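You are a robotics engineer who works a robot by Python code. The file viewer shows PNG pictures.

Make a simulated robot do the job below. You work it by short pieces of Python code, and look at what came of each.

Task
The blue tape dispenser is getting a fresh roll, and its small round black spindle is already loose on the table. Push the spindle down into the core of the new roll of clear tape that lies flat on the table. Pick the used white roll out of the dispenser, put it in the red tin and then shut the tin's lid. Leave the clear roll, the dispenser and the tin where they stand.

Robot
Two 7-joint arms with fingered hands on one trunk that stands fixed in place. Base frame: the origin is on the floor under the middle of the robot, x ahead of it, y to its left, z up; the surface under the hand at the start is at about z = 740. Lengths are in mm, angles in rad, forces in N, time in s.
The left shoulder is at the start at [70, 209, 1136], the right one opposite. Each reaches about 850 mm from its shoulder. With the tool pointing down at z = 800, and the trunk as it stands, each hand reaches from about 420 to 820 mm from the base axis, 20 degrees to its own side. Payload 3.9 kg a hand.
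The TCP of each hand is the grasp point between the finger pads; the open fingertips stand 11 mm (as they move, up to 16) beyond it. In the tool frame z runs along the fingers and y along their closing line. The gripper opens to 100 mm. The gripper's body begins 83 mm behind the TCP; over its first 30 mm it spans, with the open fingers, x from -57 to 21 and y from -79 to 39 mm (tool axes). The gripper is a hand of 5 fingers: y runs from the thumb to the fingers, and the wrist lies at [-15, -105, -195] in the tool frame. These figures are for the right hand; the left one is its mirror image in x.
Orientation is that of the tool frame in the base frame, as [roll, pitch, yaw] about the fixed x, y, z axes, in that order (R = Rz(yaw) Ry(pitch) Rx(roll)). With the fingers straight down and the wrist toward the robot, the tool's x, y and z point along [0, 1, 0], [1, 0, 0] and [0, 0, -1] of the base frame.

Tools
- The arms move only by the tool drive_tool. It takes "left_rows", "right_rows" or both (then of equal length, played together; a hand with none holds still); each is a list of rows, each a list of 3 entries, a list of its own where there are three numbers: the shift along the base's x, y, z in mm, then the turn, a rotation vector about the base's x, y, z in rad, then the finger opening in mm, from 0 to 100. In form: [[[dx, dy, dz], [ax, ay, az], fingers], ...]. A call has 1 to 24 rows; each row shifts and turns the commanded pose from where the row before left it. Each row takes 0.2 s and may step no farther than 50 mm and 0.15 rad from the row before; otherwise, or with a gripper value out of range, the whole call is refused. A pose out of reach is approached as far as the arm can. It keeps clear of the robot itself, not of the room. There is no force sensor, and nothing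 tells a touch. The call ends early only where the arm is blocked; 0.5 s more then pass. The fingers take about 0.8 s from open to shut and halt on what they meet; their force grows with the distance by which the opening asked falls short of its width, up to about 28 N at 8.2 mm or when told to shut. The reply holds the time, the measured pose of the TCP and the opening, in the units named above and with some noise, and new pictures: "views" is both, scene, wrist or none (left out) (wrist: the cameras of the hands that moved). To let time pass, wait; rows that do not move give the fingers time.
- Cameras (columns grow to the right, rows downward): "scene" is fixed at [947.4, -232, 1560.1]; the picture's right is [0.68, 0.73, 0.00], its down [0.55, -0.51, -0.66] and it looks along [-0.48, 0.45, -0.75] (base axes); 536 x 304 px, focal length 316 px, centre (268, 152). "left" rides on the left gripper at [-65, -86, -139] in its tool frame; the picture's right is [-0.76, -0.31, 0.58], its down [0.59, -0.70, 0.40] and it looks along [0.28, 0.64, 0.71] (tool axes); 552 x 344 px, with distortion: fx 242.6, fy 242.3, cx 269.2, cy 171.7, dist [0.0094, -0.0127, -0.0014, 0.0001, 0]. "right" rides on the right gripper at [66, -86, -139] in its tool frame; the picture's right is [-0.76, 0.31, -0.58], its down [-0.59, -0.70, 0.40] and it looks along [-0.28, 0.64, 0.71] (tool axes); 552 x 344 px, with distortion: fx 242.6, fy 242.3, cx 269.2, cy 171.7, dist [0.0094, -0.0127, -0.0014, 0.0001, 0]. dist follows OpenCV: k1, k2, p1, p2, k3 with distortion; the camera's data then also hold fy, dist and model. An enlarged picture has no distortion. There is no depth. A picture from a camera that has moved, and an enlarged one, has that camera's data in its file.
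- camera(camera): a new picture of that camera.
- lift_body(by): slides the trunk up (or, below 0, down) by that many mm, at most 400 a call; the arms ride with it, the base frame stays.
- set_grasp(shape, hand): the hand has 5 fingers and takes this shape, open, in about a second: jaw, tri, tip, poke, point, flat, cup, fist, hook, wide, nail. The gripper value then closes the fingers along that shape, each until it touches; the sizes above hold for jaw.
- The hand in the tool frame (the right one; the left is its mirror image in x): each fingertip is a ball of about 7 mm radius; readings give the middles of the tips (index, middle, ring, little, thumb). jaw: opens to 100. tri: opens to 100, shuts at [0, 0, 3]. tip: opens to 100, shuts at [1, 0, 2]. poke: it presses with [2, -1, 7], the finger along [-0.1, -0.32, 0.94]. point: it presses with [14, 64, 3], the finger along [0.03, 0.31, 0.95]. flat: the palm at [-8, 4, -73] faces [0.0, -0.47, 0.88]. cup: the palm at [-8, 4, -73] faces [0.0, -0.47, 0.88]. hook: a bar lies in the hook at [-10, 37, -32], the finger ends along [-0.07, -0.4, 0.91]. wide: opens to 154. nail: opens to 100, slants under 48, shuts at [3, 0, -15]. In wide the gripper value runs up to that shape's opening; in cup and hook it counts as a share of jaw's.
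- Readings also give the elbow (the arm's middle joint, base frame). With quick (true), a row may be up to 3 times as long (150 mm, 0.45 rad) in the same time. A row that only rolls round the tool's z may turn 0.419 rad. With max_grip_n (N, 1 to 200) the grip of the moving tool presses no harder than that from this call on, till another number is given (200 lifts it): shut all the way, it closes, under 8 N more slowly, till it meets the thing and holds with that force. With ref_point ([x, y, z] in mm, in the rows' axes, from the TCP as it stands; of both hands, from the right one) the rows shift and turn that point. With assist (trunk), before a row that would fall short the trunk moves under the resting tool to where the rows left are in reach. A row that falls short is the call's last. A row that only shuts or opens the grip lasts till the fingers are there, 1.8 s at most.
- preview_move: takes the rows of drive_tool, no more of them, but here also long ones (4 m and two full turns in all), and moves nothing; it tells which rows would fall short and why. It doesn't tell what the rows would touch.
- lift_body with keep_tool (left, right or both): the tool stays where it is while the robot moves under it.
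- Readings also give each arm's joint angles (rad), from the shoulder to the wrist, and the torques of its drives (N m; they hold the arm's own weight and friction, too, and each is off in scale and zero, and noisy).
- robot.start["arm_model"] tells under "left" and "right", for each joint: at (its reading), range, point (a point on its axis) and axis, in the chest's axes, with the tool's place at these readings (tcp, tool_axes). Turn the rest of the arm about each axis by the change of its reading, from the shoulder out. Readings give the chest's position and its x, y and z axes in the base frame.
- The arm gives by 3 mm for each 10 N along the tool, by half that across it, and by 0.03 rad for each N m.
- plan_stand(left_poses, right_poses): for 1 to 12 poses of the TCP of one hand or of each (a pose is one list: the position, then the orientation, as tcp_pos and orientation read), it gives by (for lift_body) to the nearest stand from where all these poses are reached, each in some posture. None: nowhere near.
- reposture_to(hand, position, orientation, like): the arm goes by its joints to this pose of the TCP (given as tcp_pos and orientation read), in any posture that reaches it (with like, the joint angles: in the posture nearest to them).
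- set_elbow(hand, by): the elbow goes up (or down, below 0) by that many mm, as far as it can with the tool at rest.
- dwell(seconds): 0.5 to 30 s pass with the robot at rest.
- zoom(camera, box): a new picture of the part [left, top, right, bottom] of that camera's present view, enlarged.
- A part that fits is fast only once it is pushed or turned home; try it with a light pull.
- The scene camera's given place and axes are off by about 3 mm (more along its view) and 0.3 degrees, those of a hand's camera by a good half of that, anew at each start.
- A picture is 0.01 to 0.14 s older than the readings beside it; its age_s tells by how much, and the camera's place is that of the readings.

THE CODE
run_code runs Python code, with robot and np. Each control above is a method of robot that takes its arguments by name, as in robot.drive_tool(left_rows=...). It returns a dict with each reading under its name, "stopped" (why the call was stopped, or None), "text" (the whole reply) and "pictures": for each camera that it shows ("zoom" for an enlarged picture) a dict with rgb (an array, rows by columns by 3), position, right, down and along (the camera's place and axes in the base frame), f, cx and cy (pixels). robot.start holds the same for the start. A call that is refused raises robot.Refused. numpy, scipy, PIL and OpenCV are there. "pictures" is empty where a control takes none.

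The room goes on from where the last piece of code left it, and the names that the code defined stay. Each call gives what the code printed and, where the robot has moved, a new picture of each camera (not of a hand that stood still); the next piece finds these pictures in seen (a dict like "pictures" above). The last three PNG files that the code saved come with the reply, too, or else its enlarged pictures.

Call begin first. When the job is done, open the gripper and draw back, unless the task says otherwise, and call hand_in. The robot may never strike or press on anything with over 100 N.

Request:
begin()

```text
The code runs in /workdir/runs/start0.
clock: 0.0
left_tcp_pos: [401.4, 352.5, 1118.9]
left_orientation: [-3.141, -0.001, 1.885]
left_width: 99.8
left_shape: jaw
left_fingertips: [[-6.3, 55.7, 0.6], [11.2, 56.8, 3.8], [28.4, 57.9, -0.2], [43.2, 53.3, -20.9], [0.1, -58.6, 3.6]]
left_joint angles: [2.032, 1.7, 1.768, 2.295, 0.747, 2.086, -3.011]
left_joint torques: [5.59, -4.46, 7.26, -2.6, -0.54, -0.64, 0.02]
left_elbow: [59.5, 497.6, 1135.0]
right_tcp_pos: [529.1, -0.1, 1052.0]
right_orientation: [3.139, 0.001, 1.886]
right_width: 99.8
right_shape: jaw
right_fingertips: [[6.3, 54.5, 0.7], [-10.9, 56.6, 3.5], [-28.2, 56.7, 0.0], [-42.5, 53.6, -20.7], [0.1, -58.0, 3.1]]
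right_joint angles: [2.55, 0.407, 0.836, 1.901, 1.58, 0.867, -2.356]
right_joint torques: [13.83, 2.58, 7.92, -6.89, -0.14, -0.41, 0.11]
right_elbow: [237.0, -299.9, 1352.8]
trunk travel left (down, up): [-777.0, 63.0]
chest position: [0.2, 0.7, 1136.4]
chest axes: [[1.0, 0.0, 0.0], [0.0, 1.0, 0.0], [0.0, 0.0, 1.0]]
at 0 s; pictures: scene, right, left
```

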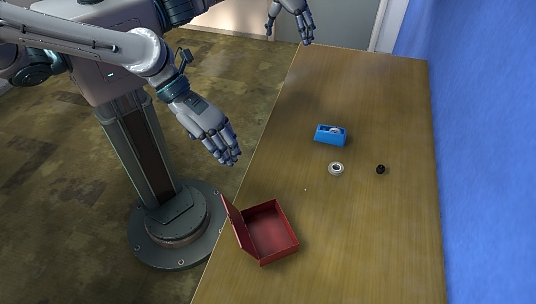

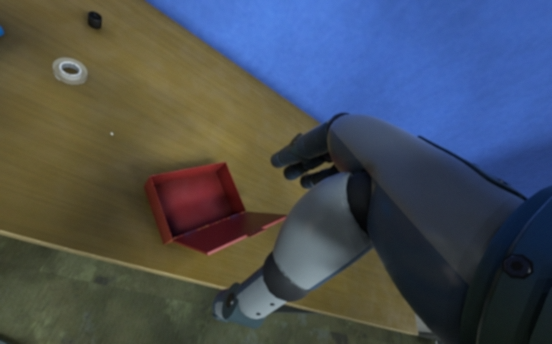

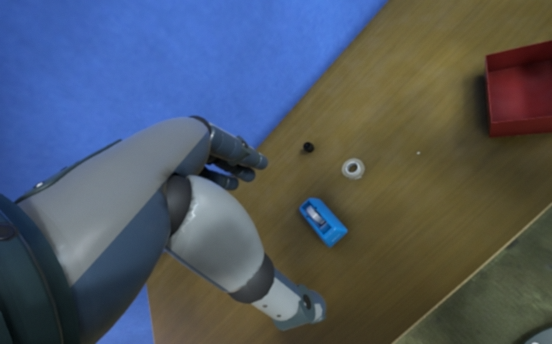

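```python
import json
from PIL import Image
print(robot.start.keys())
print(robot.start['arm_model'])
for k,v in robot.start['pictures'].items():
    print(k,{a:b for a,b in v.items() if a!='rgb'})
z1=robot.zoom(camera='scene',box=[305,115,395,185])
z2=robot.zoom(camera='scene',box=[210,180,310,275])
print(z1['text'])
print({a:b for a,b in z1['pictures']['zoom'].items() if a!='rgb'}, z1['pictures']['zoom']['rgb'].shape)
z3=robot.zoom(camera='left',box=[285,130,385,260])
```

```text
dict_keys(['stopped', 'text', 'clock', 'left_tcp_pos', 'left_orientation', 'left_width', 'left_shape', 'left_fingertips', 'left_joint angles', 'left_joint torques', 'left_elbow', 'right_tcp_pos', 'right_orientation', 'right_width', 'right_shape', 'right_fingertips', 'right_joint angles', 'right_joint torques', 'right_elbow', 'trunk travel left (down, up)', 'chest position', 'chest axes', 'pictures', 'arm_model'])
{'left': {'at': [2.03139, 1.70065, 1.76837, 2.29441, 0.74648, 2.08549, -3.00999], 'range': [[-1.15192, 2.96706], [-0.40143, 2.56563], [-2.56563, 2.56563], [0.03491, 2.51327], [-2.86234, 2.86234], [-2.86234, 2.86234], [-3.00197, 3.00197]], 'point': [[70.0, 139.5, 0.0], [70.0, 208.7, 0.0], [59.9, 294.4, -5.0], [59.8, 498.2, 1.5], [144.2, 462.2, 65.4], [296.4, 333.7, 178.5], [327.8, 343.9, 134.5]], 'axis': [[0.0, -1.0, 0.0], [-0.4445, 0.0, 0.8958], [0.116, -0.9916, 0.0576], [0.6102, 0.0254, -0.7918], [-0.6642, 0.5613, -0.4938], [-0.4661, 0.751, 0.4677], [-0.5722, -0.1865, 0.7986]], 'slides': [False, False, False, False, False, False, False], 'tcp': [401.0, 352.0, -16.5], 'tool_axes': [[-0.3101, 0.9507, -0.0002], [0.9507, 0.3101, 0.0], [0.0001, -0.0002, -1.0]]}, 'right': {'at': [2.54975, 0.40736, 0.83584, 1.90084, 1.57917, 0.86708, -2.35532], 'range': [[-1.15192, 2.96706], [-0.40143, 2.56563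], [-2.56563, 2.56563], [0.03491, 2.51327], [-2.86234, 2.86234], [-2.86234, 2.86234], [-3.00197, 3.00197]], 'point': [[70.0, -139.5, 0.0], [70.0, -208.8, 0.0], [114.3, -243.0, 65.9], [239.0, -302.7, 215.7], [315.9, -223.9, 195.9], [434.0, -46.9, 111.1], [465.5, -36.6, 67.3]], 'axis': [[0.0, -1.0, 0.0], [0.8299, 0.0, -0.5579], [0.5123, -0.3962, 0.762], [-0.4674, 0.6157, 0.6343], [0.5156, 0.7728, -0.3702], [-0.3673, 0.5243, -0.7682], [0.5734, 0.1869, -0.7977]], 'slides': [False, False, False, False, False, False, False], 'tcp': [529.6, 0.1, -83.6], 'tool_axes': [[-0.3093, 0.951, 0.0005], [0.951, 0.3093, 0.0016], [0.0014, 0.001, -1.0]]}}
scene {'position': array([ 947.4, -232. , 1560.1]), 'right': array([0.6811, 0.7322, 0.    ]), 'down': array([ 0.5514, -0.5129, -0.6579]), 'along': array([-0.4817,  0.4481, -0.7531]), 'f': 316.1, 'cx': 268.0, 'cy': 152.0, 'age_s': 0.091}
right {'position': array([ 427.3,   36.2, 1191. ]), 'right': array([ 0.5251, -0.6253,  0.5772]), 'down': array([-0.4856, -0.7772, -0.4002]), 'along': array([ 0.6989, -0.0702, -0.7117]), 'f': 242.6, 'cx': 269.2, 'cy': 171.7, 'fy': 242.3, 'dist': array([ 0.0094, -0.0127, -0.0014,  0.0001,  0.    ]), 'model': 'radial', 'age_s': 0.079}
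left {'position': array([ 340.6,  263.2, 1259.3]), 'right': array([-0.0566, -0.8146, -0.5773]), 'down': array([-0.8509,  0.3418, -0.3988]), 'along': array([ 0.5222,  0.4686, -0.7125]), 'f': 242.6, 'cx': 269.2, 'cy': 171.7, 'fy': 242.3, 'dist': array([ 0.0094, -0.0127, -0.0014,  0.0001,  0.    ]), 'model': 'radial', 'age_s': 0.103}
4.34 times; it has an f, cx and cy of its own
{'position': array([ 947.4, -232. , 1560.1]), 'right': array([0.6811, 0.7322, 0.    ]), 'down': array([ 0.5514, -0.5129, -0.6579]), 'along': array([-0.4817,  0.4481, -0.7531]), 'f': 1372.7, 'cx': -88.1, 'cy': 160.7, 'age_s': 0.091} (304, 536, 3)
at 0 s; pictures: 002_zoom.png, 003_zoom.png, 004_zoom.png
```

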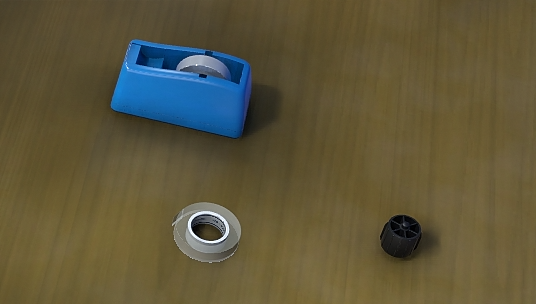

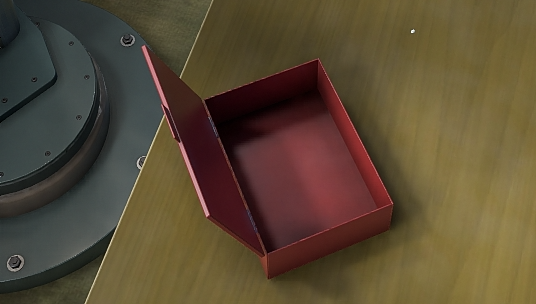

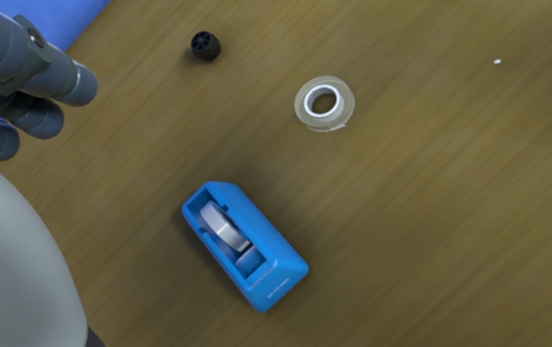

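```python
import cv2
from scipy.spatial.transform import Rotation as Rot
np.set_printoptions(precision=3,suppress=True,linewidth=160)
def ray(p,u,v):
    f=p['f']; fy=p.get('fy',f)
    if p.get('dist') is not None:
        K=np.array([[f,0,p['cx']],[0,fy,p['cy']],[0,0,1]])
        x,y=cv2.undistortPoints(np.array([[[u,v]]],float),K,np.array(p['dist']))[0,0]
    else:
        x=(u-p['cx'])/f; y=(v-p['cy'])/fy
    d=np.array(p['along'])+x*np.array(p['right'])+y*np.array(p['down'])
    return np.array(p['position'],float),d/np.linalg.norm(d)
def onz(p,u,v,z):
    o,d=ray(p,u,v); return o+d*(z-o[2])/d[2]
def proj(p,P):
    P=np.atleast_2d(np.array(P,float))-np.array(p['position'])
    x=P@np.array(p['right']);y=P@np.array(p['down']);z=P@np.array(p['along'])
    x=x/z;y=y/z
    if p.get('dist') is not None:
        k1,k2,p1,p2,k3=p['dist'];r2=x*x+y*y;s=1+k1*r2+k2*r2*r2
        x,y=x*s+2*p1*x*y+p2*(r2+2*x*x),y*s+p1*(r2+2*y*y)+2*p2*x*y
    return np.stack([p['cx']+p['f']*x,p['cy']+p.get('fy',p['f'])*y],1)
def tri(*obs):
    A=np.zeros((3,3));b=np.zeros(3);R=[]
    for p,u,v in obs:
        o,d=ray(p,u,v);M=np.eye(3)-np.outer(d,d);A+=M;b+=M@o;R.append((o,M))
    X=np.linalg.solve(A,b)
    return X,[round(float(np.linalg.norm(M@(X-o))),2) for o,M in R]
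def Z(cam,box): return robot.zoom(camera=cam,box=list(map(float,box)))['pictures']['zoom']
def save(p,name,s=2):
    im=p['rgb'] if isinstance(p,dict) else p
    Image.fromarray(cv2.resize(np.ascontiguousarray(im).astype(np.uint8),None,fx=s,fy=s,interpolation=cv2.INTER_CUBIC)).save(name)
Z1=z1['pictures']['zoom'];Z2=z2['pictures']['zoom'];Z3=z3['pictures']['zoom']
print('roll',tri((Z1,208,227),(Z3,322,101)))
print('spindle',tri((Z1,404,226),(Z3,204,42)))
print('speck',tri((Z2,412.5,31),(Z3,497,61.5)))
S1=Z('scene',[306,118,356,152]);S2=Z('scene',[326,152,392,186])
L1=Z('left',[288,192,358,252])
save(S1,'a.png');save(S2,'b.png');save(L1,'c.png')
```

```text
roll (array([630.106, 366.701, 751.853]), [0.11, 0.11])
spindle (array([733.094, 460.61 , 765.794]), [1.8, 1.8])
speck (array([616.747, 234.333, 741.023]), [0.43, 0.43])
at 0 s; pictures: a.png, b.png, c.png
```

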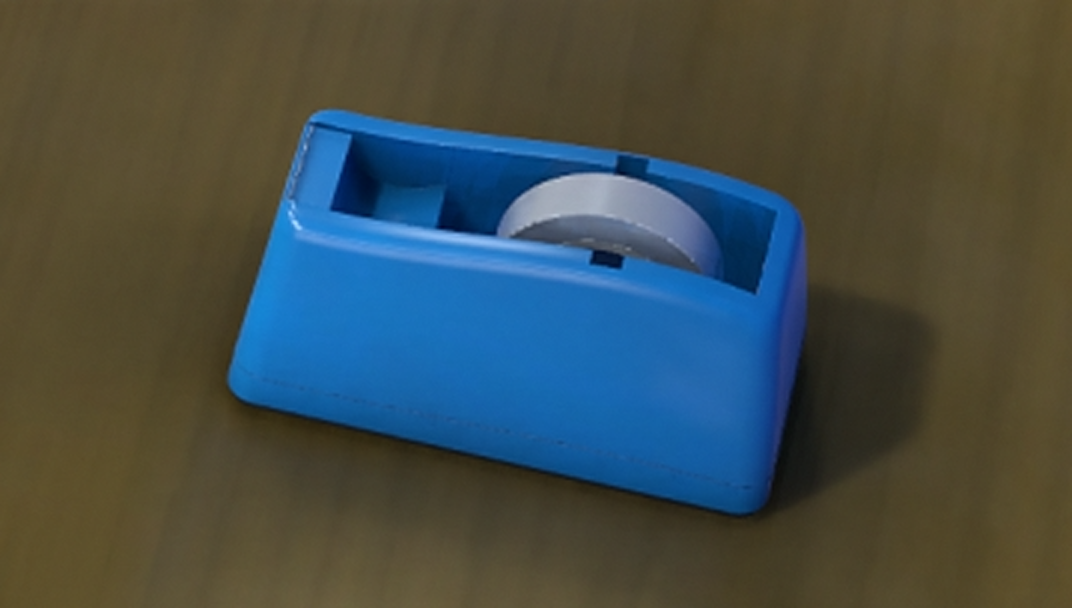

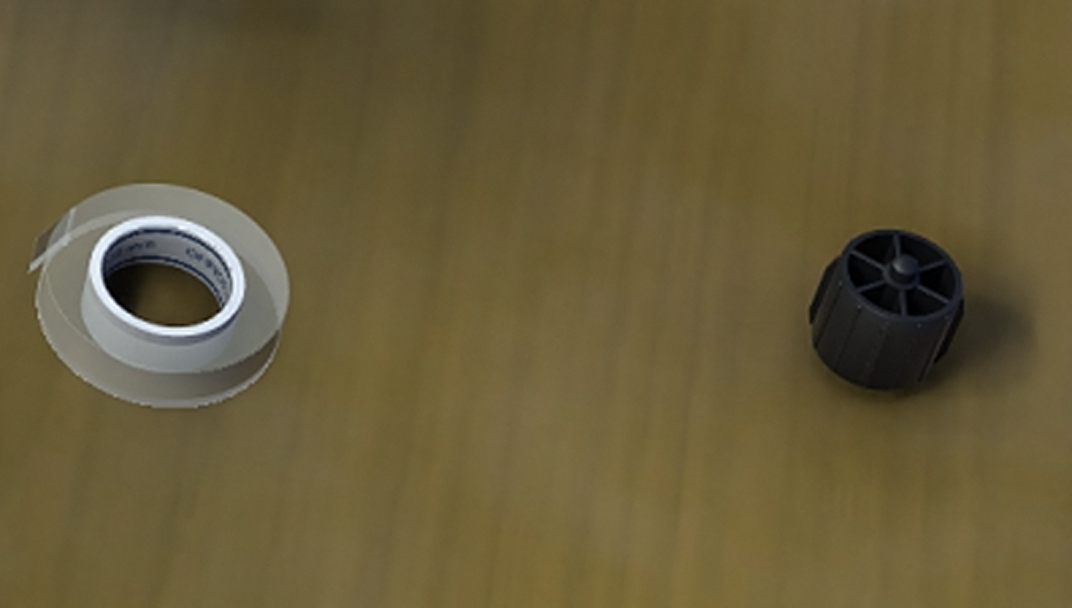

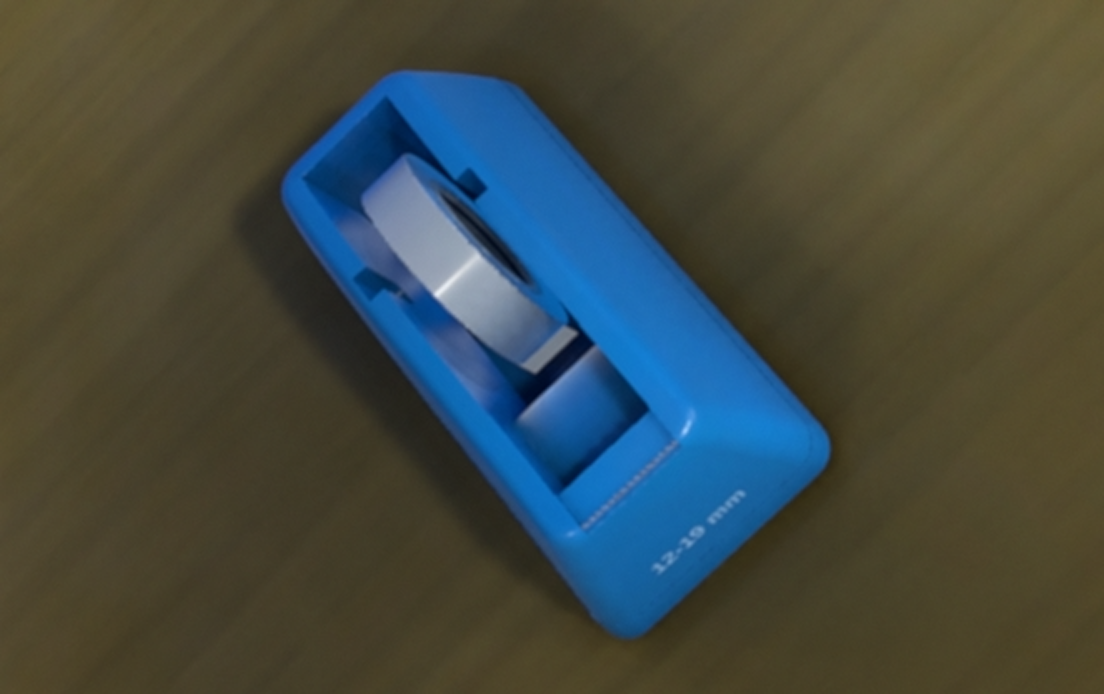

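```python
def t2(a,b,A=S1,B=L1): return tri((A,a[0]/2-.25,a[1]/2-.25),(B,b[0]/2-.25,b[1]/2-.25))
for n,a,b in [('back near',(755,295),(387,97)),('back far',(777,210),(302,178)),('front near',(331,210),(650,412)),('front far',(352,133),(560,493)),('notch near',(607,258),(472,180)),('notch far',(632,160),(370,285))]:
    print(n,t2(a,b))
for u,v in [(228,385),(755,515)]: print(onz(S1,u/2,v/2,740))
for u,v in [(88,277),(245,277),(104,280),(231,280),(166,216),(166,336),(42,280),(289,285)]: print('roll',onz(S2,u/2,v/2,752))
for u,v in [(842,270),(964,275),(903,230),(903,320),(903,268)]: print('sp',onz(S2,u/2,v/2,764))
for u,v in [(204,99),(319,59),(393,204),(266,253)]: print('tin',onz(Z2,u,v,795))
for u,v in [(390,229),(269,279)]: print('tin',onz(Z2,u,v,740))
R1=Z('right',[135,150,295,265]); save(R1,'a.png')
L2=Z('left',[295,132,375,188]); save(L2,'b.png')
S3=Z('scene',[210,188,310,272]); save(S3,'c.png')
```

```text
back near (array([569.089, 471.74 , 785.839]), [0.47, 0.47])
back far (array([557.806, 492.535, 786.282]), [0.29, 0.29])
front near (array([496.452, 432.745, 781.962]), [0.13, 0.13])
front far (array([485.673, 451.632, 782.855]), [0.39, 0.39])
notch near (array([545.419, 455.467, 789.526]), [0.44, 0.44])
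notch far (array([531.282, 480.205, 788.879]), [0.12, 0.12])
[490.84  415.813 740.   ]
[584.325 465.002 740.   ]
roll [619.764 354.855 752.   ]
roll [641.205 377.905 752.   ]
roll [622.44  356.608 752.   ]
roll [639.775 375.244 752.   ]
roll [620.416 378.661 752.   ]
roll [639.901 354.59  752.   ]
roll [613.977 347.51  752.   ]
roll [648.489 382.739 752.   ]
sp [725.056 456.691 764.   ]
sp [742.201 473.273 764.   ]
sp [727.473 474.197 764.   ]
sp [740.416 454.84  764.   ]
sp [732.984 465.955 764.   ]
tin [563.691  19.246 795.   ]
tin [602.036 120.162 795.   ]
tin [740.991  68.803 795.   ]
tin [701.627 -32.579 795.   ]
tin [739.813  72.285 740.   ]
tin [701.824 -30.981 740.   ]
at 0 s; pictures: a.png, b.png, c.png
```

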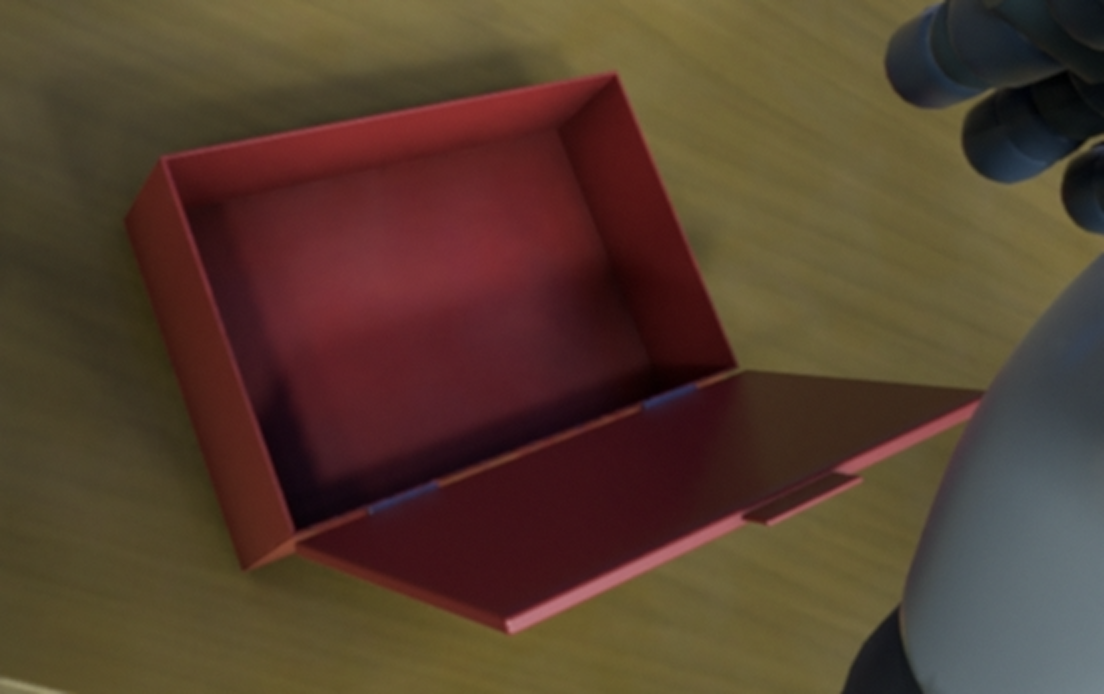

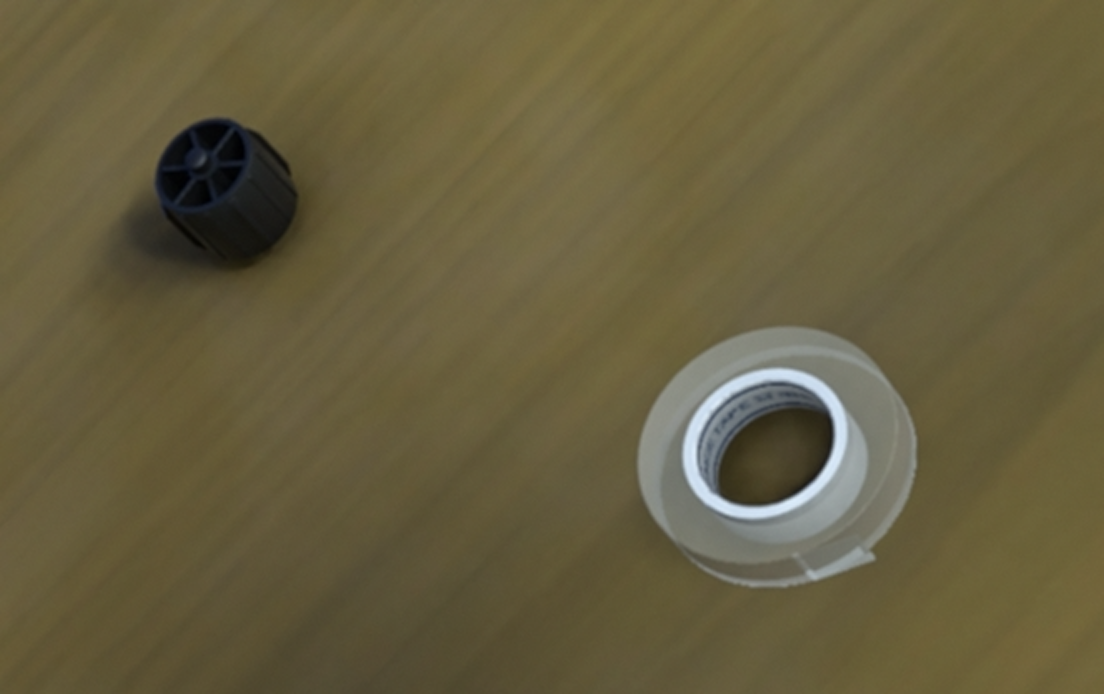

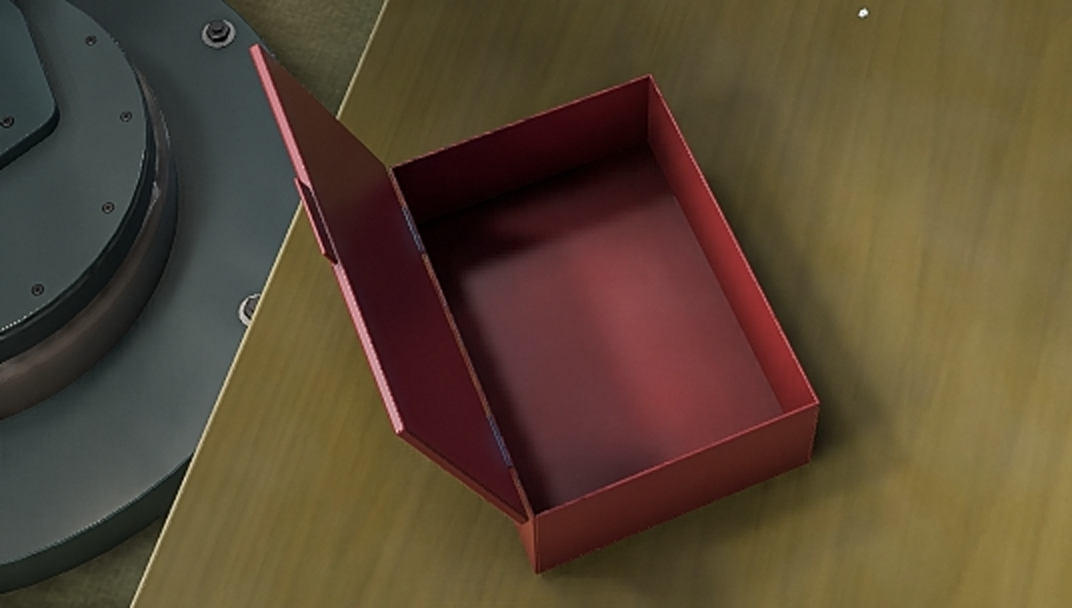

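```python
tin={}
for n,a,b in [('hingeL',(391,168),(295,533)),('frontL',(650,75),(164,158)),('frontR',(818,403),(617,73)),('hingeR',(536,515),(738,366)),('lidL',(254,47),(510,628)),('tabL',(297,180),(768,524)),('tabR',(326,258),(861,481))]:
    tin[n]=t2(a,b,S3,R1);print(n,tin[n])
print('pin',t2((903,264),(199,160),S2,L2))
print('core',t2((166,277),(765,443),S2,L2))
def Rdown(yaw):  # tool y heading = yaw (rad), fingers straight down
    y=np.array([np.cos(yaw),np.sin(yaw),0]);z=np.array([0,0,-1.]);x=np.cross(y,z)
    return np.stack([x,y,z],1)
def eul(R): return Rot.from_matrix(R).as_euler('xyz').tolist()
for yaw in [0,0.3,0.5,0.8]:
    e=eul(Rdown(yaw))
    print(yaw,robot.plan_stand(left_poses=[[733,465,755]+e,[733,465,800]+e,[630,366,755]+e,[540,468,780]+e,[540,468,860]+e])['text'])
```

```text
hingeL (array([561.981,  21.721, 789.963]), [1.55, 1.55])
frontL (array([599.572, 123.233, 791.137]), [1.44, 1.44])
frontR (array([739.441,  71.576, 790.69 ]), [1.11, 1.11])
hingeR (array([701.466, -29.659, 790.585]), [0.86, 0.86])
lidL (array([545.941, -17.49 , 895.671]), [1.2, 1.2])
tabL (array([602.05 , -41.701, 904.832]), [1.02, 1.02])
tabR (array([630.032, -52.324, 903.919]), [0.8, 0.8])
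pin (array([733.748, 461.488, 769.677]), [0.3, 0.3])
core (array([630.377, 366.615, 752.067]), [0.3, 0.3])
0 by: None
0.3 by: None
0.5 by: None
0.8 by: None
at 0 s; pictures: scene
```

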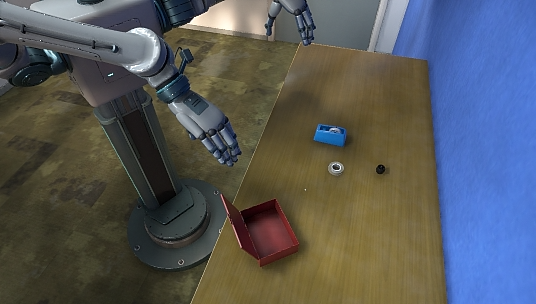

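```python
def Rtool(yaw,pitch=0,roll=0):
    # pitch>0: fingers lean outward (toward heading); roll: about heading axis
    R=Rdown(yaw)
    h=np.array([np.cos(yaw),np.sin(yaw),0]);l=np.array([-np.sin(yaw),np.cos(yaw),0])
    return Rot.from_rotvec(h*roll).as_matrix()@Rot.from_rotvec(-l*pitch).as_matrix()@R
print(Rtool(0,0.3))
for P in [[733,462,755],[733,462,800],[630,366,755],[540,468,780]]:
  for pitch in [0,0.15,0.3,0.5]:
    print(P,pitch,[robot.plan_stand(left_poses=[P+eul(Rtool(yaw,pitch))])['by'] for yaw in [-0.3,0,0.35,0.7]])
```

```text
[[ 0.     0.955  0.296]
 [ 1.     0.     0.   ]
 [ 0.     0.296 -0.955]]
[733, 462, 755] 0 [None, None, None, None]
[733, 462, 755] 0.15 [None, -200.0, -200.0, -200.0]
[733, 462, 755] 0.3 [None, -200.0, -200.0, -200.0]
[733, 462, 755] 0.5 [-200.0, -200.0, -200.0, -200.0]
[733, 462, 800] 0 [None, None, None, None]
[733, 462, 800] 0.15 [None, -200.0, -100.0, -100.0]
[733, 462, 800] 0.3 [None, -200.0, -200.0, -200.0]
[733, 462, 800] 0.5 [-200.0, -200.0, -200.0, -200.0]
[630, 366, 755] 0 [-200.0, -100.0, -100.0, -100.0]
[630, 366, 755] 0.15 [-100.0, 0.0, 0.0, 0.0]
[630, 366, 755] 0.3 [-100.0, 0.0, 0.0, 0.0]
[630, 366, 755] 0.5 [-100.0, 0.0, 0.0, 0.0]
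[540, 468, 780] 0 [-100.0, 0.0, 0.0, 0.0]
[540, 468, 780] 0.15 [0.0, 0.0, 0.0, 0.0]
[540, 468, 780] 0.3 [0.0, 0.0, 0.0, 0.0]
[540, 468, 780] 0.5 [0.0, 0.0, 0.0, 0.0]
at 0 s; pictures: scene
```

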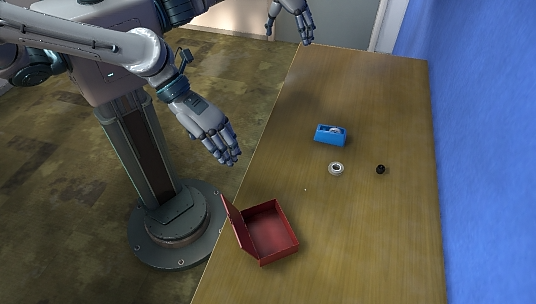

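```python
for u,v in [(298,45),(192,304),(428,60),(443,300)]: print('table edge',onz(robot.start['pictures']['scene'],u,v,740))
ST={'r':robot.start}
W={'left':100.,'right':100.}
def upd(r): ST['r']=r; return r
def pose(h,r=None):
    r=r or ST['r']; return np.array(r[h+'_tcp_pos'],float),Rot.from_euler('xyz',r[h+'_orientation']).as_matrix()
def tips(h,r=None):
    r=r or ST['r'];p,R=pose(h,r); return p+np.array(r[h+'_fingertips'])@R.T
def show(h,r=None):
    r=r or ST['r']
    print(h,'t',r.get('clock'),'stop',r.get('stopped'),'pos',r[h+'_tcp_pos'],'ori',r[h+'_orientation'],'w',r[h+'_width'],'\n   q',r[h+'_joint angles'],'tq',r[h+'_joint torques'],'elbow',r[h+'_elbow'],'chest',r['chest position'])
def mkrows(h,P=None,R=None,w=None,step=35,astep=0.12,start=None):
    p0,R0=start or pose(h)
    d=np.zeros(3) if P is None else np.array(P,float)-p0
    rv=np.zeros(3) if R is None else Rot.from_matrix(R@R0.T).as_rotvec()
    n=max(1,int(np.ceil(max(np.linalg.norm(d)/step,np.linalg.norm(rv)/astep))))
    ww=W[h] if w is None else w
    return [[(d/n).tolist(),(rv/n).tolist(),float(ww)] for _ in range(n)]
def drive(h,rows,**k):
    for i in range(0,len(rows),24):
        r=upd(robot.drive_tool(**{h+'_rows':rows[i:i+24]},**k)); W[h]=rows[min(i+23,len(rows)-1)][2]
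        if r['stopped']: print('STOPPED',r['stopped']); break
    return r
def go(h,P=None,R=None,w=None,step=35,astep=0.12,**k):
    r=drive(h,mkrows(h,P,R,w,step,astep),**k); show(h); return r
def rel(h,d,rv=(0,0,0),w=None,n=1,**k):
    ww=W[h] if w is None else w
    return drive(h,[[(np.array(d,float)/n).tolist(),(np.array(rv,float)/n).tolist(),float(ww)]]*n,**k)
def prev(h,P=None,R=None):
    rows=mkrows(h,P,R)
    if len(rows)>24: rows=mkrows(h,P,R,step=100,astep=.3)
    t=robot.preview_move(**{h+'_rows':rows})['text'];print(t)
prev('right',[480,-250,1200],Rtool(0.3,0.3))
prev('right',[500,-200,1180],Rtool(0.8,0.3))
```

```text
table edge [ 13.952 836.738 740.   ]
table edge [ 655.764 -212.504  740.   ]
table edge [ 513.078 1181.505  740.   ]
table edge [1066.065  242.006  740.   ]
right hand would fall short: row 9 (row 9: joint 1, 7 at its end (1 is at the shoulder); short by 24.0 mm and 0.017 rad; another posture of the arm reaches the last pose; with assist the robot looks for a place from which the rows are in reach)
right fingertips at the last pose, as now bent (base frame): [[529.0, -229.0, 1216.0], [537.0, -244.0, 1212.0], [540.0, -261.0, 1216.0], [535.0, -278.0, 1235.0], [428.0, -266.0, 1180.0]]
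right hand would fall short: row 5, 6, 7 (row 5: joint 7 at its end (1 is at the shoulder); short by 31.0 mm and 0.087 rad; another posture of the arm reaches the last pose; with assist the robot looks for a place from which the rows are in reach)
right fingertips at the last pose, as now bent (base frame): [[533.0, -158.0, 1196.0], [547.0, -168.0, 1193.0], [558.0, -181.0, 1197.0], [562.0, -198.0, 1216.0], [462.0, -239.0, 1160.0]]
at 0 s; pictures: scene
```

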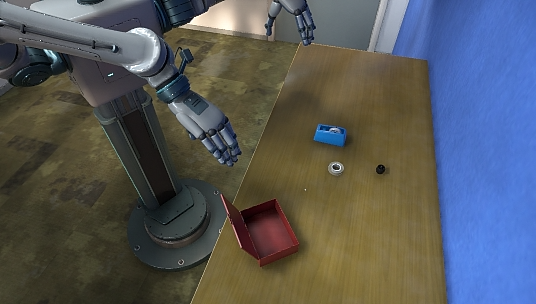

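```python
from scipy.optimize import least_squares
AM=robot.start['arm_model']
def fk(h,q,cz=None,full=False):
    m=AM[h];R=np.eye(3);t=np.zeros(3);pts=[];axs=[]
    for i in range(7):
        a=np.array(m['axis'][i]);a=a/np.linalg.norm(a);p=np.array(m['point'][i])
        pts.append(R@p+t);axs.append(R@a)
        Ri=Rot.from_rotvec(a*(q[i]-m['at'][i])).as_matrix();ti=p-Ri@p
        t=R@ti+t;R=R@Ri
    c=np.array([0,0,ST['r']['chest position'][2] if cz is None else cz])
    P=R@np.array(m['tcp'])+t+c;Rt=R@np.array(m['tool_axes']).T
    return (P,Rt,np.array(pts)+c,np.array(axs)) if full else (P,Rt)
def ik(h,P,R,cz=None,q0=None,n=12,seed=0):
    rg=np.array(AM[h]['range']);mid=rg.mean(1);half=(rg[:,1]-rg[:,0])/2
    rng=np.random.default_rng(seed);out=[]
    for k in range(n):
        s=np.array(q0) if (q0 is not None and k==0) else mid+half*rng.uniform(-.7,.7,7)
        s=np.clip(s,rg[:,0]+1e-3,rg[:,1]-1e-3)
        def f(q):
            p,r=fk(h,q,cz);return np.r_[(p-P),200*Rot.from_matrix(r@R.T).as_rotvec(),2*((q-mid)/half)**3]
        o=least_squares(f,s,bounds=(rg[:,0],rg[:,1]),max_nfev=60)
        e=np.linalg.norm(o.fun[:6])
        if e<1.5 and not any(np.abs(o.x-x[1]).max()<.15 for x in out): out.append((np.min(half-np.abs(o.x-mid)),o.x,fk(h,o.x,cz,True)[2][3]))
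    return sorted(out,key=lambda x:-x[0])
import time;t0=time.time()
for nm,h,P,R,cz in [('sp','left',[733,462,757],Rtool(.35,.12),940),('core','left',[630,366,760],Rtool(.35,.12),940),('disp','left',[540,468,790],Rtool(.5,0),940),('disp90','left',[540,468,790],Rtool(-1.07,0),940),('disp90b','left',[540,468,790],Rtool(2.07,0),940),('tin','left',[650,50,790],Rtool(-1,0),940),('rpark','right',[500,-250,1000],Rtool(0.3,0.3),940)]:
    print(nm)
    for s in ik(h,np.array(P),R,cz,n=8): print('  ',round(s[0],2),s[1],s[2])
print(time.time()-t0)
```

```text
sp
   0.92 [ 1.925  0.825  0.859  0.959 -1.305 -0.772  0.773] [275.564 405.195 995.225]
   0.92 [ 1.777  0.885  1.17   0.959 -1.476 -0.887  0.8  ] [271.595 414.495 970.404]
   0.92 [ 2.051  0.716  0.521  0.959 -1.046 -0.631  0.689] [ 283.385  386.632 1022.004]
   0.7 [ 2.111  0.301 -0.269  0.96   0.356 -0.425 -0.1  ] [ 318.777  301.817 1055.587]
   0.29 [ 1.699 -0.108 -1.324  0.959 -1.603  0.934  2.215] [358.164 206.458 969.692]
   0.23 [ 1.933  0.82   0.841  0.958  1.452  0.765 -2.769] [276.025 404.255 996.82 ]
core
   0.79 [ 2.     1.19   1.058  1.725 -1.787 -1.151  1.399] [195.294 466.6   981.298]
   0.7 [ 2.172  1.141  0.84   1.725  0.8    1.075 -2.302] [ 196.916  461.374 1002.97 ]
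   0.63 [ 2.     1.189  1.058  1.725  0.728  1.151 -2.37 ] [195.436 466.517 981.385]
   0.39 [ 2.576  0.569  0.051  1.725  1.321  0.465 -1.868] [ 225.576  362.662 1129.767]
   0.38 [ 2.48  -0.019 -0.37   1.726 -1.764  0.149  1.902] [ 269.09   214.084 1150.371]
   0.04 [ 0.816 -0.293 -2.521  1.726 -1.031  1.778  2.214] [291.126 142.022 765.125]
disp
   0.7 [ 1.937  1.53   1.319  1.811 -1.579 -1.451  1.258] [110.566 495.427 947.638]
   0.37 [ 2.595  0.026 -0.634  1.812  1.084 -0.384 -0.738] [ 239.957  233.944 1173.239]
   0.28 [ 1.986  1.528  1.269  1.811  0.729  1.45  -2.718] [110.668 495.394 948.292]
   0.28 [ 2.47  -0.122 -0.767  1.811 -1.98   0.565  1.987] [ 266.321  194.276 1152.54 ]
   0.18 [ 1.023 -0.222 -2.26   1.811 -1.343  2.032  1.865] [324.106 167.797 807.026]
   0.08 [ 2.891  0.598 -0.299  1.811  1.852  0.472 -2.407] [ 155.337  378.226 1158.861]
disp90
   1.07 [1.858 1.28  1.317 1.104 1.725 1.716 1.334] [177.631 476.566 964.078]
   1.0 [ 1.966  1.271  1.165  1.106 -0.326 -1.687 -0.789] [177.195 475.904 972.055]
   0.64 [ 2.324  0.438 -0.595  1.106  1.319 -1.674 -1.537] [ 272.088  346.018 1095.65 ]
   0.45 [ 2.011  0.172 -1.101  1.105 -2.417  2.114  0.228] [ 328.439  284.33  1046.835]
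disp90b
   0.68 [ 2.284  0.782  0.538  1.303  0.966  2.117 -1.59 ] [ 249.464  400.918 1061.503]
   0.58 [ 2.39   0.567  0.2    1.303  1.405  1.839 -1.497] [ 259.451  358.492 1099.967]
   0.04 [ 1.916  0.985  1.188  1.304 -0.785 -2.601 -2.961] [245.329 433.512 991.337]
tin
   0.93 [ 1.903  0.524  1.172  1.258 -0.688 -0.996 -0.195] [ 322.552  329.176 1014.963]
   0.65 [ 2.235  0.25   0.527  1.258  0.135 -0.786 -0.703] [ 308.55   265.676 1094.161]
   0.56 [1.599 0.564 1.659 1.257 1.425 1.25  2.444] [329.128 337.817 949.9  ]
   0.23 [ 2.341 -0.173 -0.031  1.257 -2.502  0.972  1.471] [ 294.555  160.084 1116.442]
rpark
   0.43 [ 2.175  1.433  1.618  2.079 -1.127 -1.438  0.84 ] [ 125.997 -490.126  980.322]
7.285848140716553
at 0 s; pictures: none, as the robot has not moved
```

```python
r=upd(robot.reposture_to(hand='right',position=[500,-250,1200],orientation=eul(Rtool(0.3,0.3)),like=[2.175,1.433,1.618,2.079,-1.127,-1.438,0.84]));show('right')
s=ik('left',np.array([520,400,1080.]),Rtool(.4,.1),1136,q0=[2,1.19,1.06,1.7,-1.7,-1.15,1.3],n=1);print(s)
r=upd(robot.reposture_to(hand='left',position=[520,400,1080],orientation=eul(Rtool(.4,.1)),like=s[0][1].tolist()));show('left')
```

```text
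right t 4.0 stop None pos [500.3, -251.5, 1199.7] ori [2.837, -0.004, 1.874] w 99.8 
   q [2.269, 1.429, 1.525, 2.07, -1.112, -1.426, 0.827] tq [9.47, -4.33, 9.75, -3.64, -0.06, 0.72, -0.01] elbow [125.1, -490.1, 1181.6] chest [0.1, 0.3, 1136.0]
[(np.float64(0.5007611999931441), array([ 2.046,  1.53 ,  1.462,  2.013, -1.453, -1.687,  1.375]), array([ 108.077,  495.424, 1151.997]))]
left t 10.2 stop None pos [519.1, 399.6, 1081.4] ori [3.043, -0.002, 1.969] w 99.7 
   q [1.866, 1.531, 1.642, 2.012, -1.457, -1.691, 1.372] tq [9.05, -2.6, 9.12, -1.27, -0.67, 0.26, -0.03] elbow [107.5, 496.7, 1152.1] chest [0.1, -0.8, 1138.3]
at 10 s; pictures: scene, right, left
```

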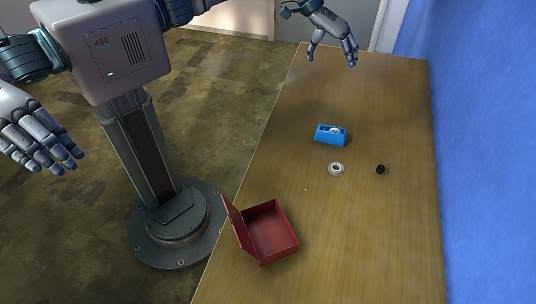

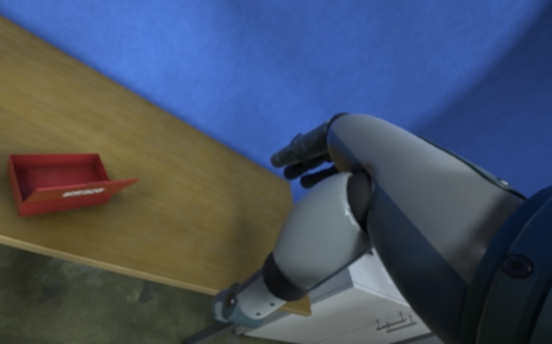

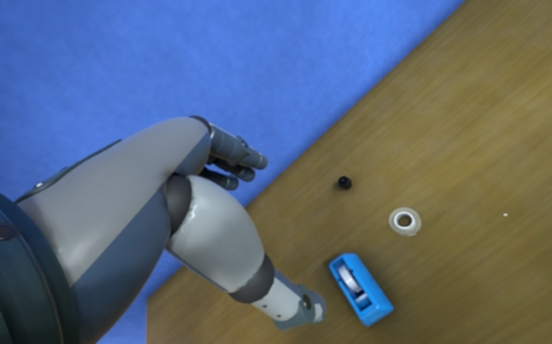

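```python
FT={}
for sh in ['tip','nail','tri']:
    r=upd(robot.set_grasp(shape=sh,hand='left'));W['left']=100
    for w in [60,45,35,24,12,0]:
        r=drive('left',[[[0,0,0],[0,0,0],w]]*2)
        FT[sh,w]=np.array(r['left_fingertips'])
        print(sh,w,r['left_width'],r['left_fingertips'])
        if w==24:
            p=robot.camera(camera='left')['pictures']['left'];save(p,sh+'.png')
r=drive('left',[[[0,0,0],[0,0,0],45]]*2)
r=upd(robot.lift_body(by=-190));show('left');show('right')
```

```text
tip 60 56.7 [[-0.8, 36.6, 4.0], [8.9, -12.1, -31.4], [23.7, -16.1, -39.5], [32.2, -15.6, -48.3], [-0.2, -37.8, 3.0]]
tip 45 44.0 [[0.6, 27.8, 3.6], [8.3, -11.5, -32.4], [24.1, -16.4, -41.0], [33.3, -16.8, -49.1], [0.0, -30.5, 2.0]]
tip 35 33.1 [[-0.2, 22.9, 3.7], [8.7, -11.9, -32.9], [23.5, -16.4, -41.3], [33.3, -16.8, -49.1], [-0.6, -25.2, 2.7]]
tip 24 21.7 [[-0.3, 19.2, 4.5], [9.3, -11.9, -32.0], [23.5, -16.4, -41.3], [33.3, -16.8, -49.1], [0.0, -18.5, 3.1]]
tip 12 11.2 [[-0.4, 13.3, 2.9], [9.3, -11.9, -32.0], [23.7, -17.5, -40.9], [33.5, -15.9, -48.4], [0.1, -13.4, 1.9]]
tip 0 0.1 [[-3.1, 0.3, 0.2], [9.1, -10.9, -34.0], [23.7, -17.7, -45.0], [31.8, -16.9, -54.1], [0.6, -5.8, 2.8]]
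nail 60 60.3 [[-0.3, 37.0, -5.1], [8.1, -11.9, -32.3], [23.7, -15.4, -40.5], [33.3, -15.8, -47.8], [-0.2, -37.6, -6.3]]
nail 45 44.3 [[-2.7, 29.0, -14.8], [8.9, -12.6, -32.0], [24.9, -17.1, -41.4], [33.8, -15.7, -48.7], [0.0, -29.2, -13.9]]
nail 35 34.5 [[-2.3, 23.5, -14.3], [8.9, -12.6, -32.0], [22.8, -16.1, -41.2], [32.8, -15.0, -48.3], [-0.9, -25.9, -15.2]]
nail 24 23.6 [[-4.6, 19.1, -14.4], [8.5, -11.9, -33.1], [22.8, -16.1, -41.2], [33.1, -14.8, -48.9], [-2.7, -19.1, -14.4]]
nail 12 12.5 [[-4.1, 13.4, -14.9], [9.2, -12.1, -31.8], [24.7, -16.6, -41.4], [33.4, -17.0, -48.9], [-2.4, -14.0, -15.0]]
nail 0 0.0 [[-4.4, 3.2, -18.2], [8.3, -15.1, -38.1], [22.6, -17.7, -46.1], [31.5, -17.1, -54.8], [-2.0, -5.8, -17.8]]
tri 60 59.5 [[-8.1, 37.1, 4.1], [9.1, 35.9, 2.7], [24.6, -15.8, -41.1], [33.4, -15.8, -49.0], [0.8, -37.2, 3.6]]
tri 45 44.8 [[-7.7, 29.1, 4.4], [7.7, 29.2, 2.7], [24.6, -15.8, -41.1], [33.4, -15.8, -49.0], [-0.2, -29.6, 2.6]]
tri 35 33.6 [[-7.9, 22.9, 4.1], [9.5, 23.2, 3.3], [24.3, -17.0, -41.3], [33.4, -15.8, -49.0], [0.4, -23.1, 2.2]]
tri 24 22.0 [[-8.8, 17.1, 4.5], [10.0, 16.8, 3.3], [23.9, -16.7, -42.5], [32.9, -16.1, -50.6], [-1.1, -15.2, 2.1]]
tri 12 10.6 [[-8.3, 12.2, 3.4], [9.2, 11.1, 2.8], [23.5, -16.6, -41.7], [32.9, -16.1, -50.6], [1.2, -9.9, 1.5]]
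tri 0 0.0 [[-7.7, 6.6, 1.7], [8.7, 2.9, 4.3], [23.5, -16.6, -41.7], [33.6, -16.0, -48.6], [-0.1, -3.1, 1.7]]
left t 40.1 stop None pos [520.1, 400.2, 890.6] ori [3.042, 0.001, 1.967] w 44.5 
   q [1.897, 1.532, 1.604, 2.014, -1.461, -1.682, 1.37] tq [8.74, -2.83, 8.9, -1.19, -0.69, 0.24, 0.01] elbow [109.4, 497.6, 962.2] chest [0.5, 0.2, 950.9]
right t 40.1 stop None pos [498.8, -250.3, 1011.0] ori [2.837, -0.003, 1.876] w 99.8 
   q [2.25, 1.435, 1.541, 2.075, -1.119, -1.422, 0.826] tq [9.5, -3.64, 9.52, -3.11, -0.14, 0.81, 0.07] elbow [125.7, -489.9, 992.6] chest [0.5, 0.2, 950.9]
at 40 s; pictures: scene, right, left, tip.png, nail.png, tri.png
```

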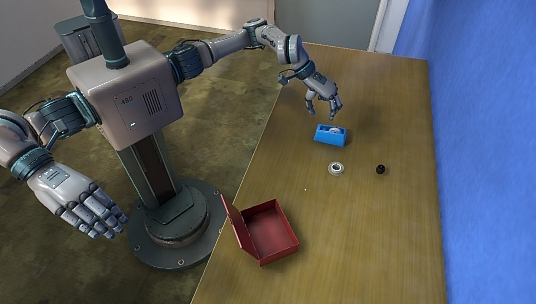

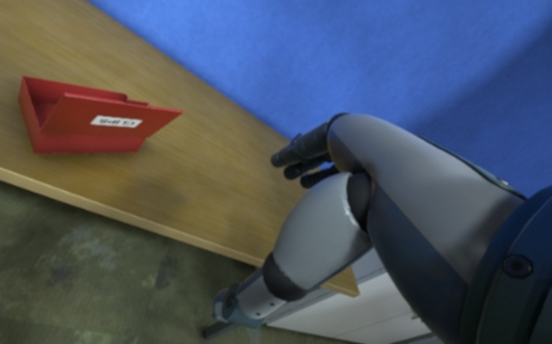

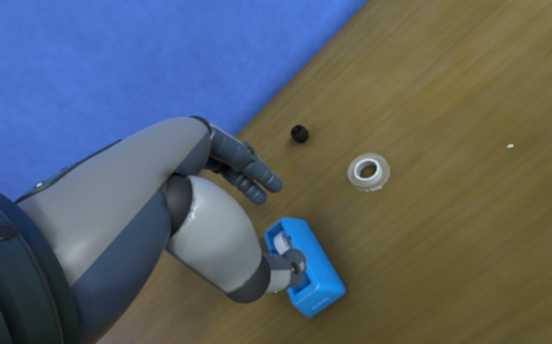

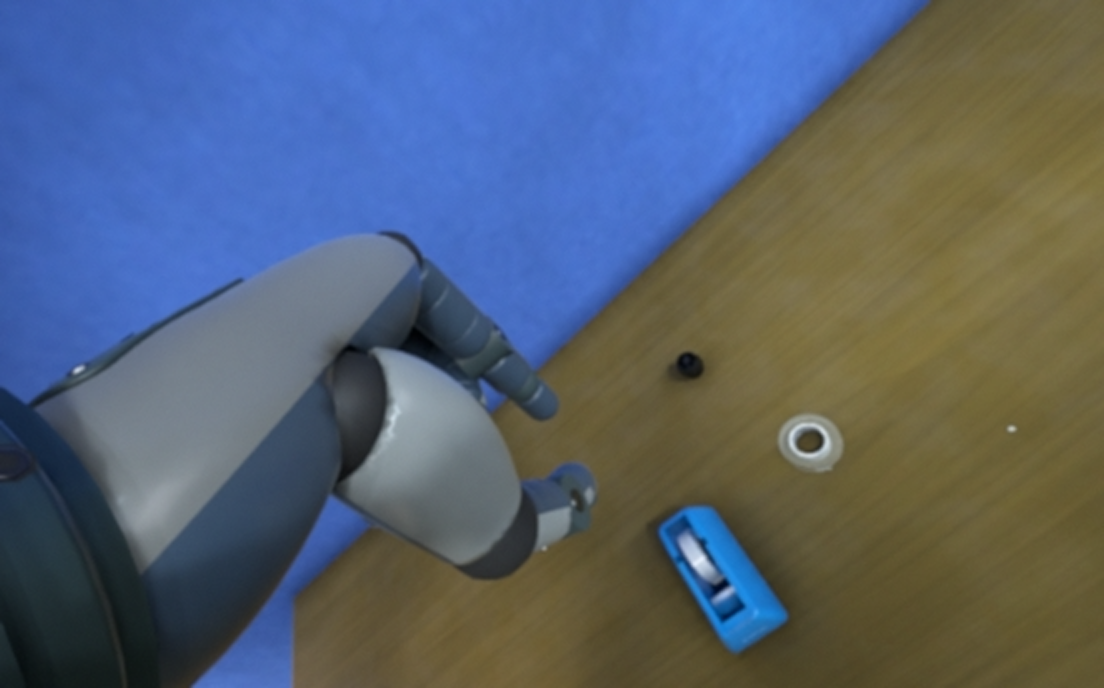

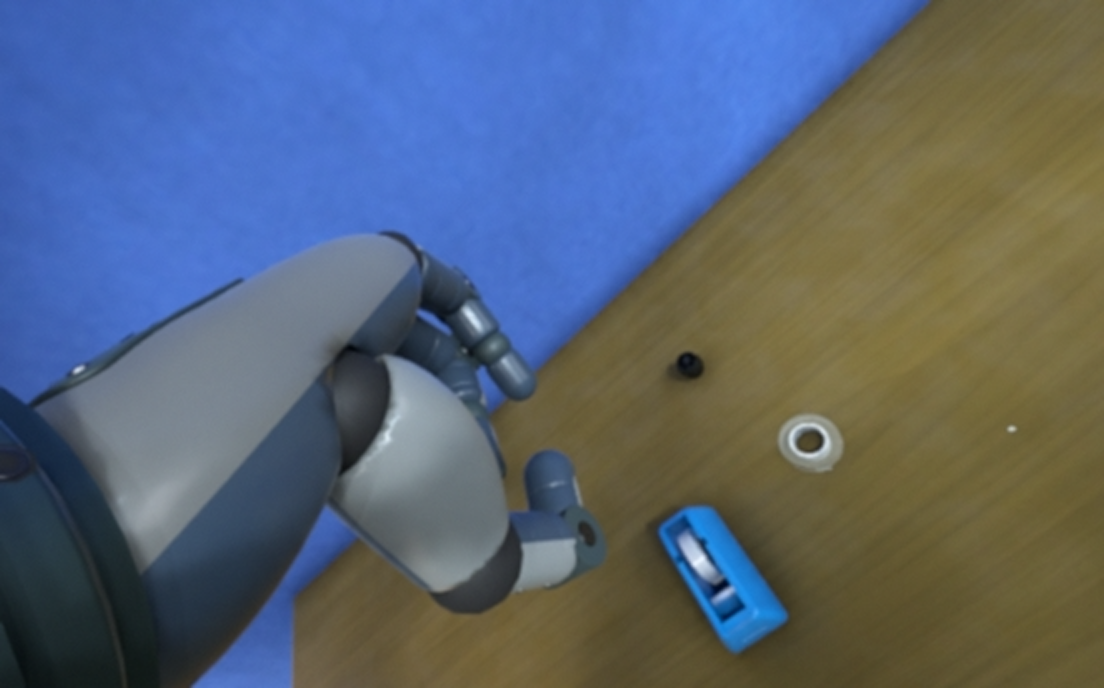

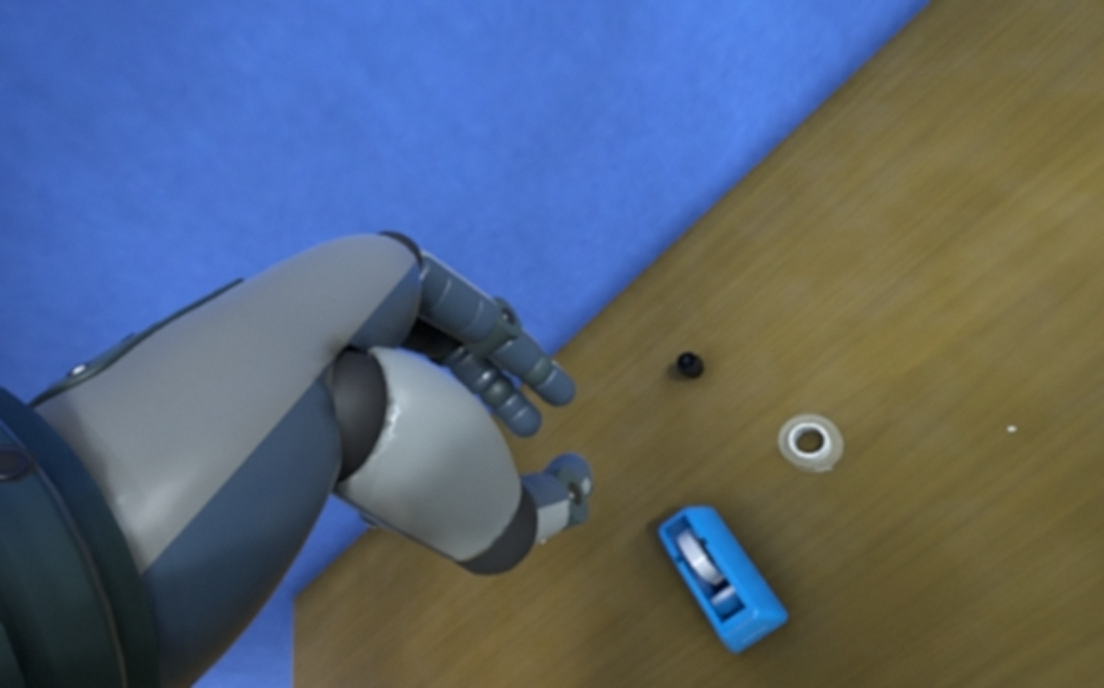

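```python
def zat(cam,P,half=30,pic=None):
    p=pic or robot.camera(camera=cam)['pictures'][cam]
    u,v=proj(p,P)[0];d=np.linalg.norm(np.array(P)-p['position'])
    H,Wd=p['rgb'].shape[:2]
    hh=max(p['f']*half/d,H/12);hw=hh*Wd/H
    u=np.clip(u,hw,Wd-hw);v=np.clip(v,hh,H-hh)
    return Z(cam,[u-hw,v-hh,u+hw,v+hh])
SP=np.array([733.7,461.5,757]);CO=np.array([630.4,366.6,752.])
A_sp=zat('left',SP,20);A_co=zat('left',CO,30)
go('left',[640,440,835],Rtool(.35,.12))
B_sp=zat('left',SP,20);B_co=zat('left',CO,30)
save(B_sp,'a.png');save(B_co,'b.png');save(A_sp,'c.png')
```

```text
left t 41.4 stop None pos [639.5, 439.9, 834.1] ori [3.024, -0.001, 1.925] w 44.5 
   q [1.744, 1.255, 1.541, 1.531, -1.639, -1.297, 1.08] tq [13.65, -1.68, 9.72, -0.58, -0.52, 0.42, 0.07] elbow [184.7, 474.6, 966.1] chest [-0.9, 0.0, 948.7]
at 41 s; pictures: scene, left, a.png, b.png, c.png
```

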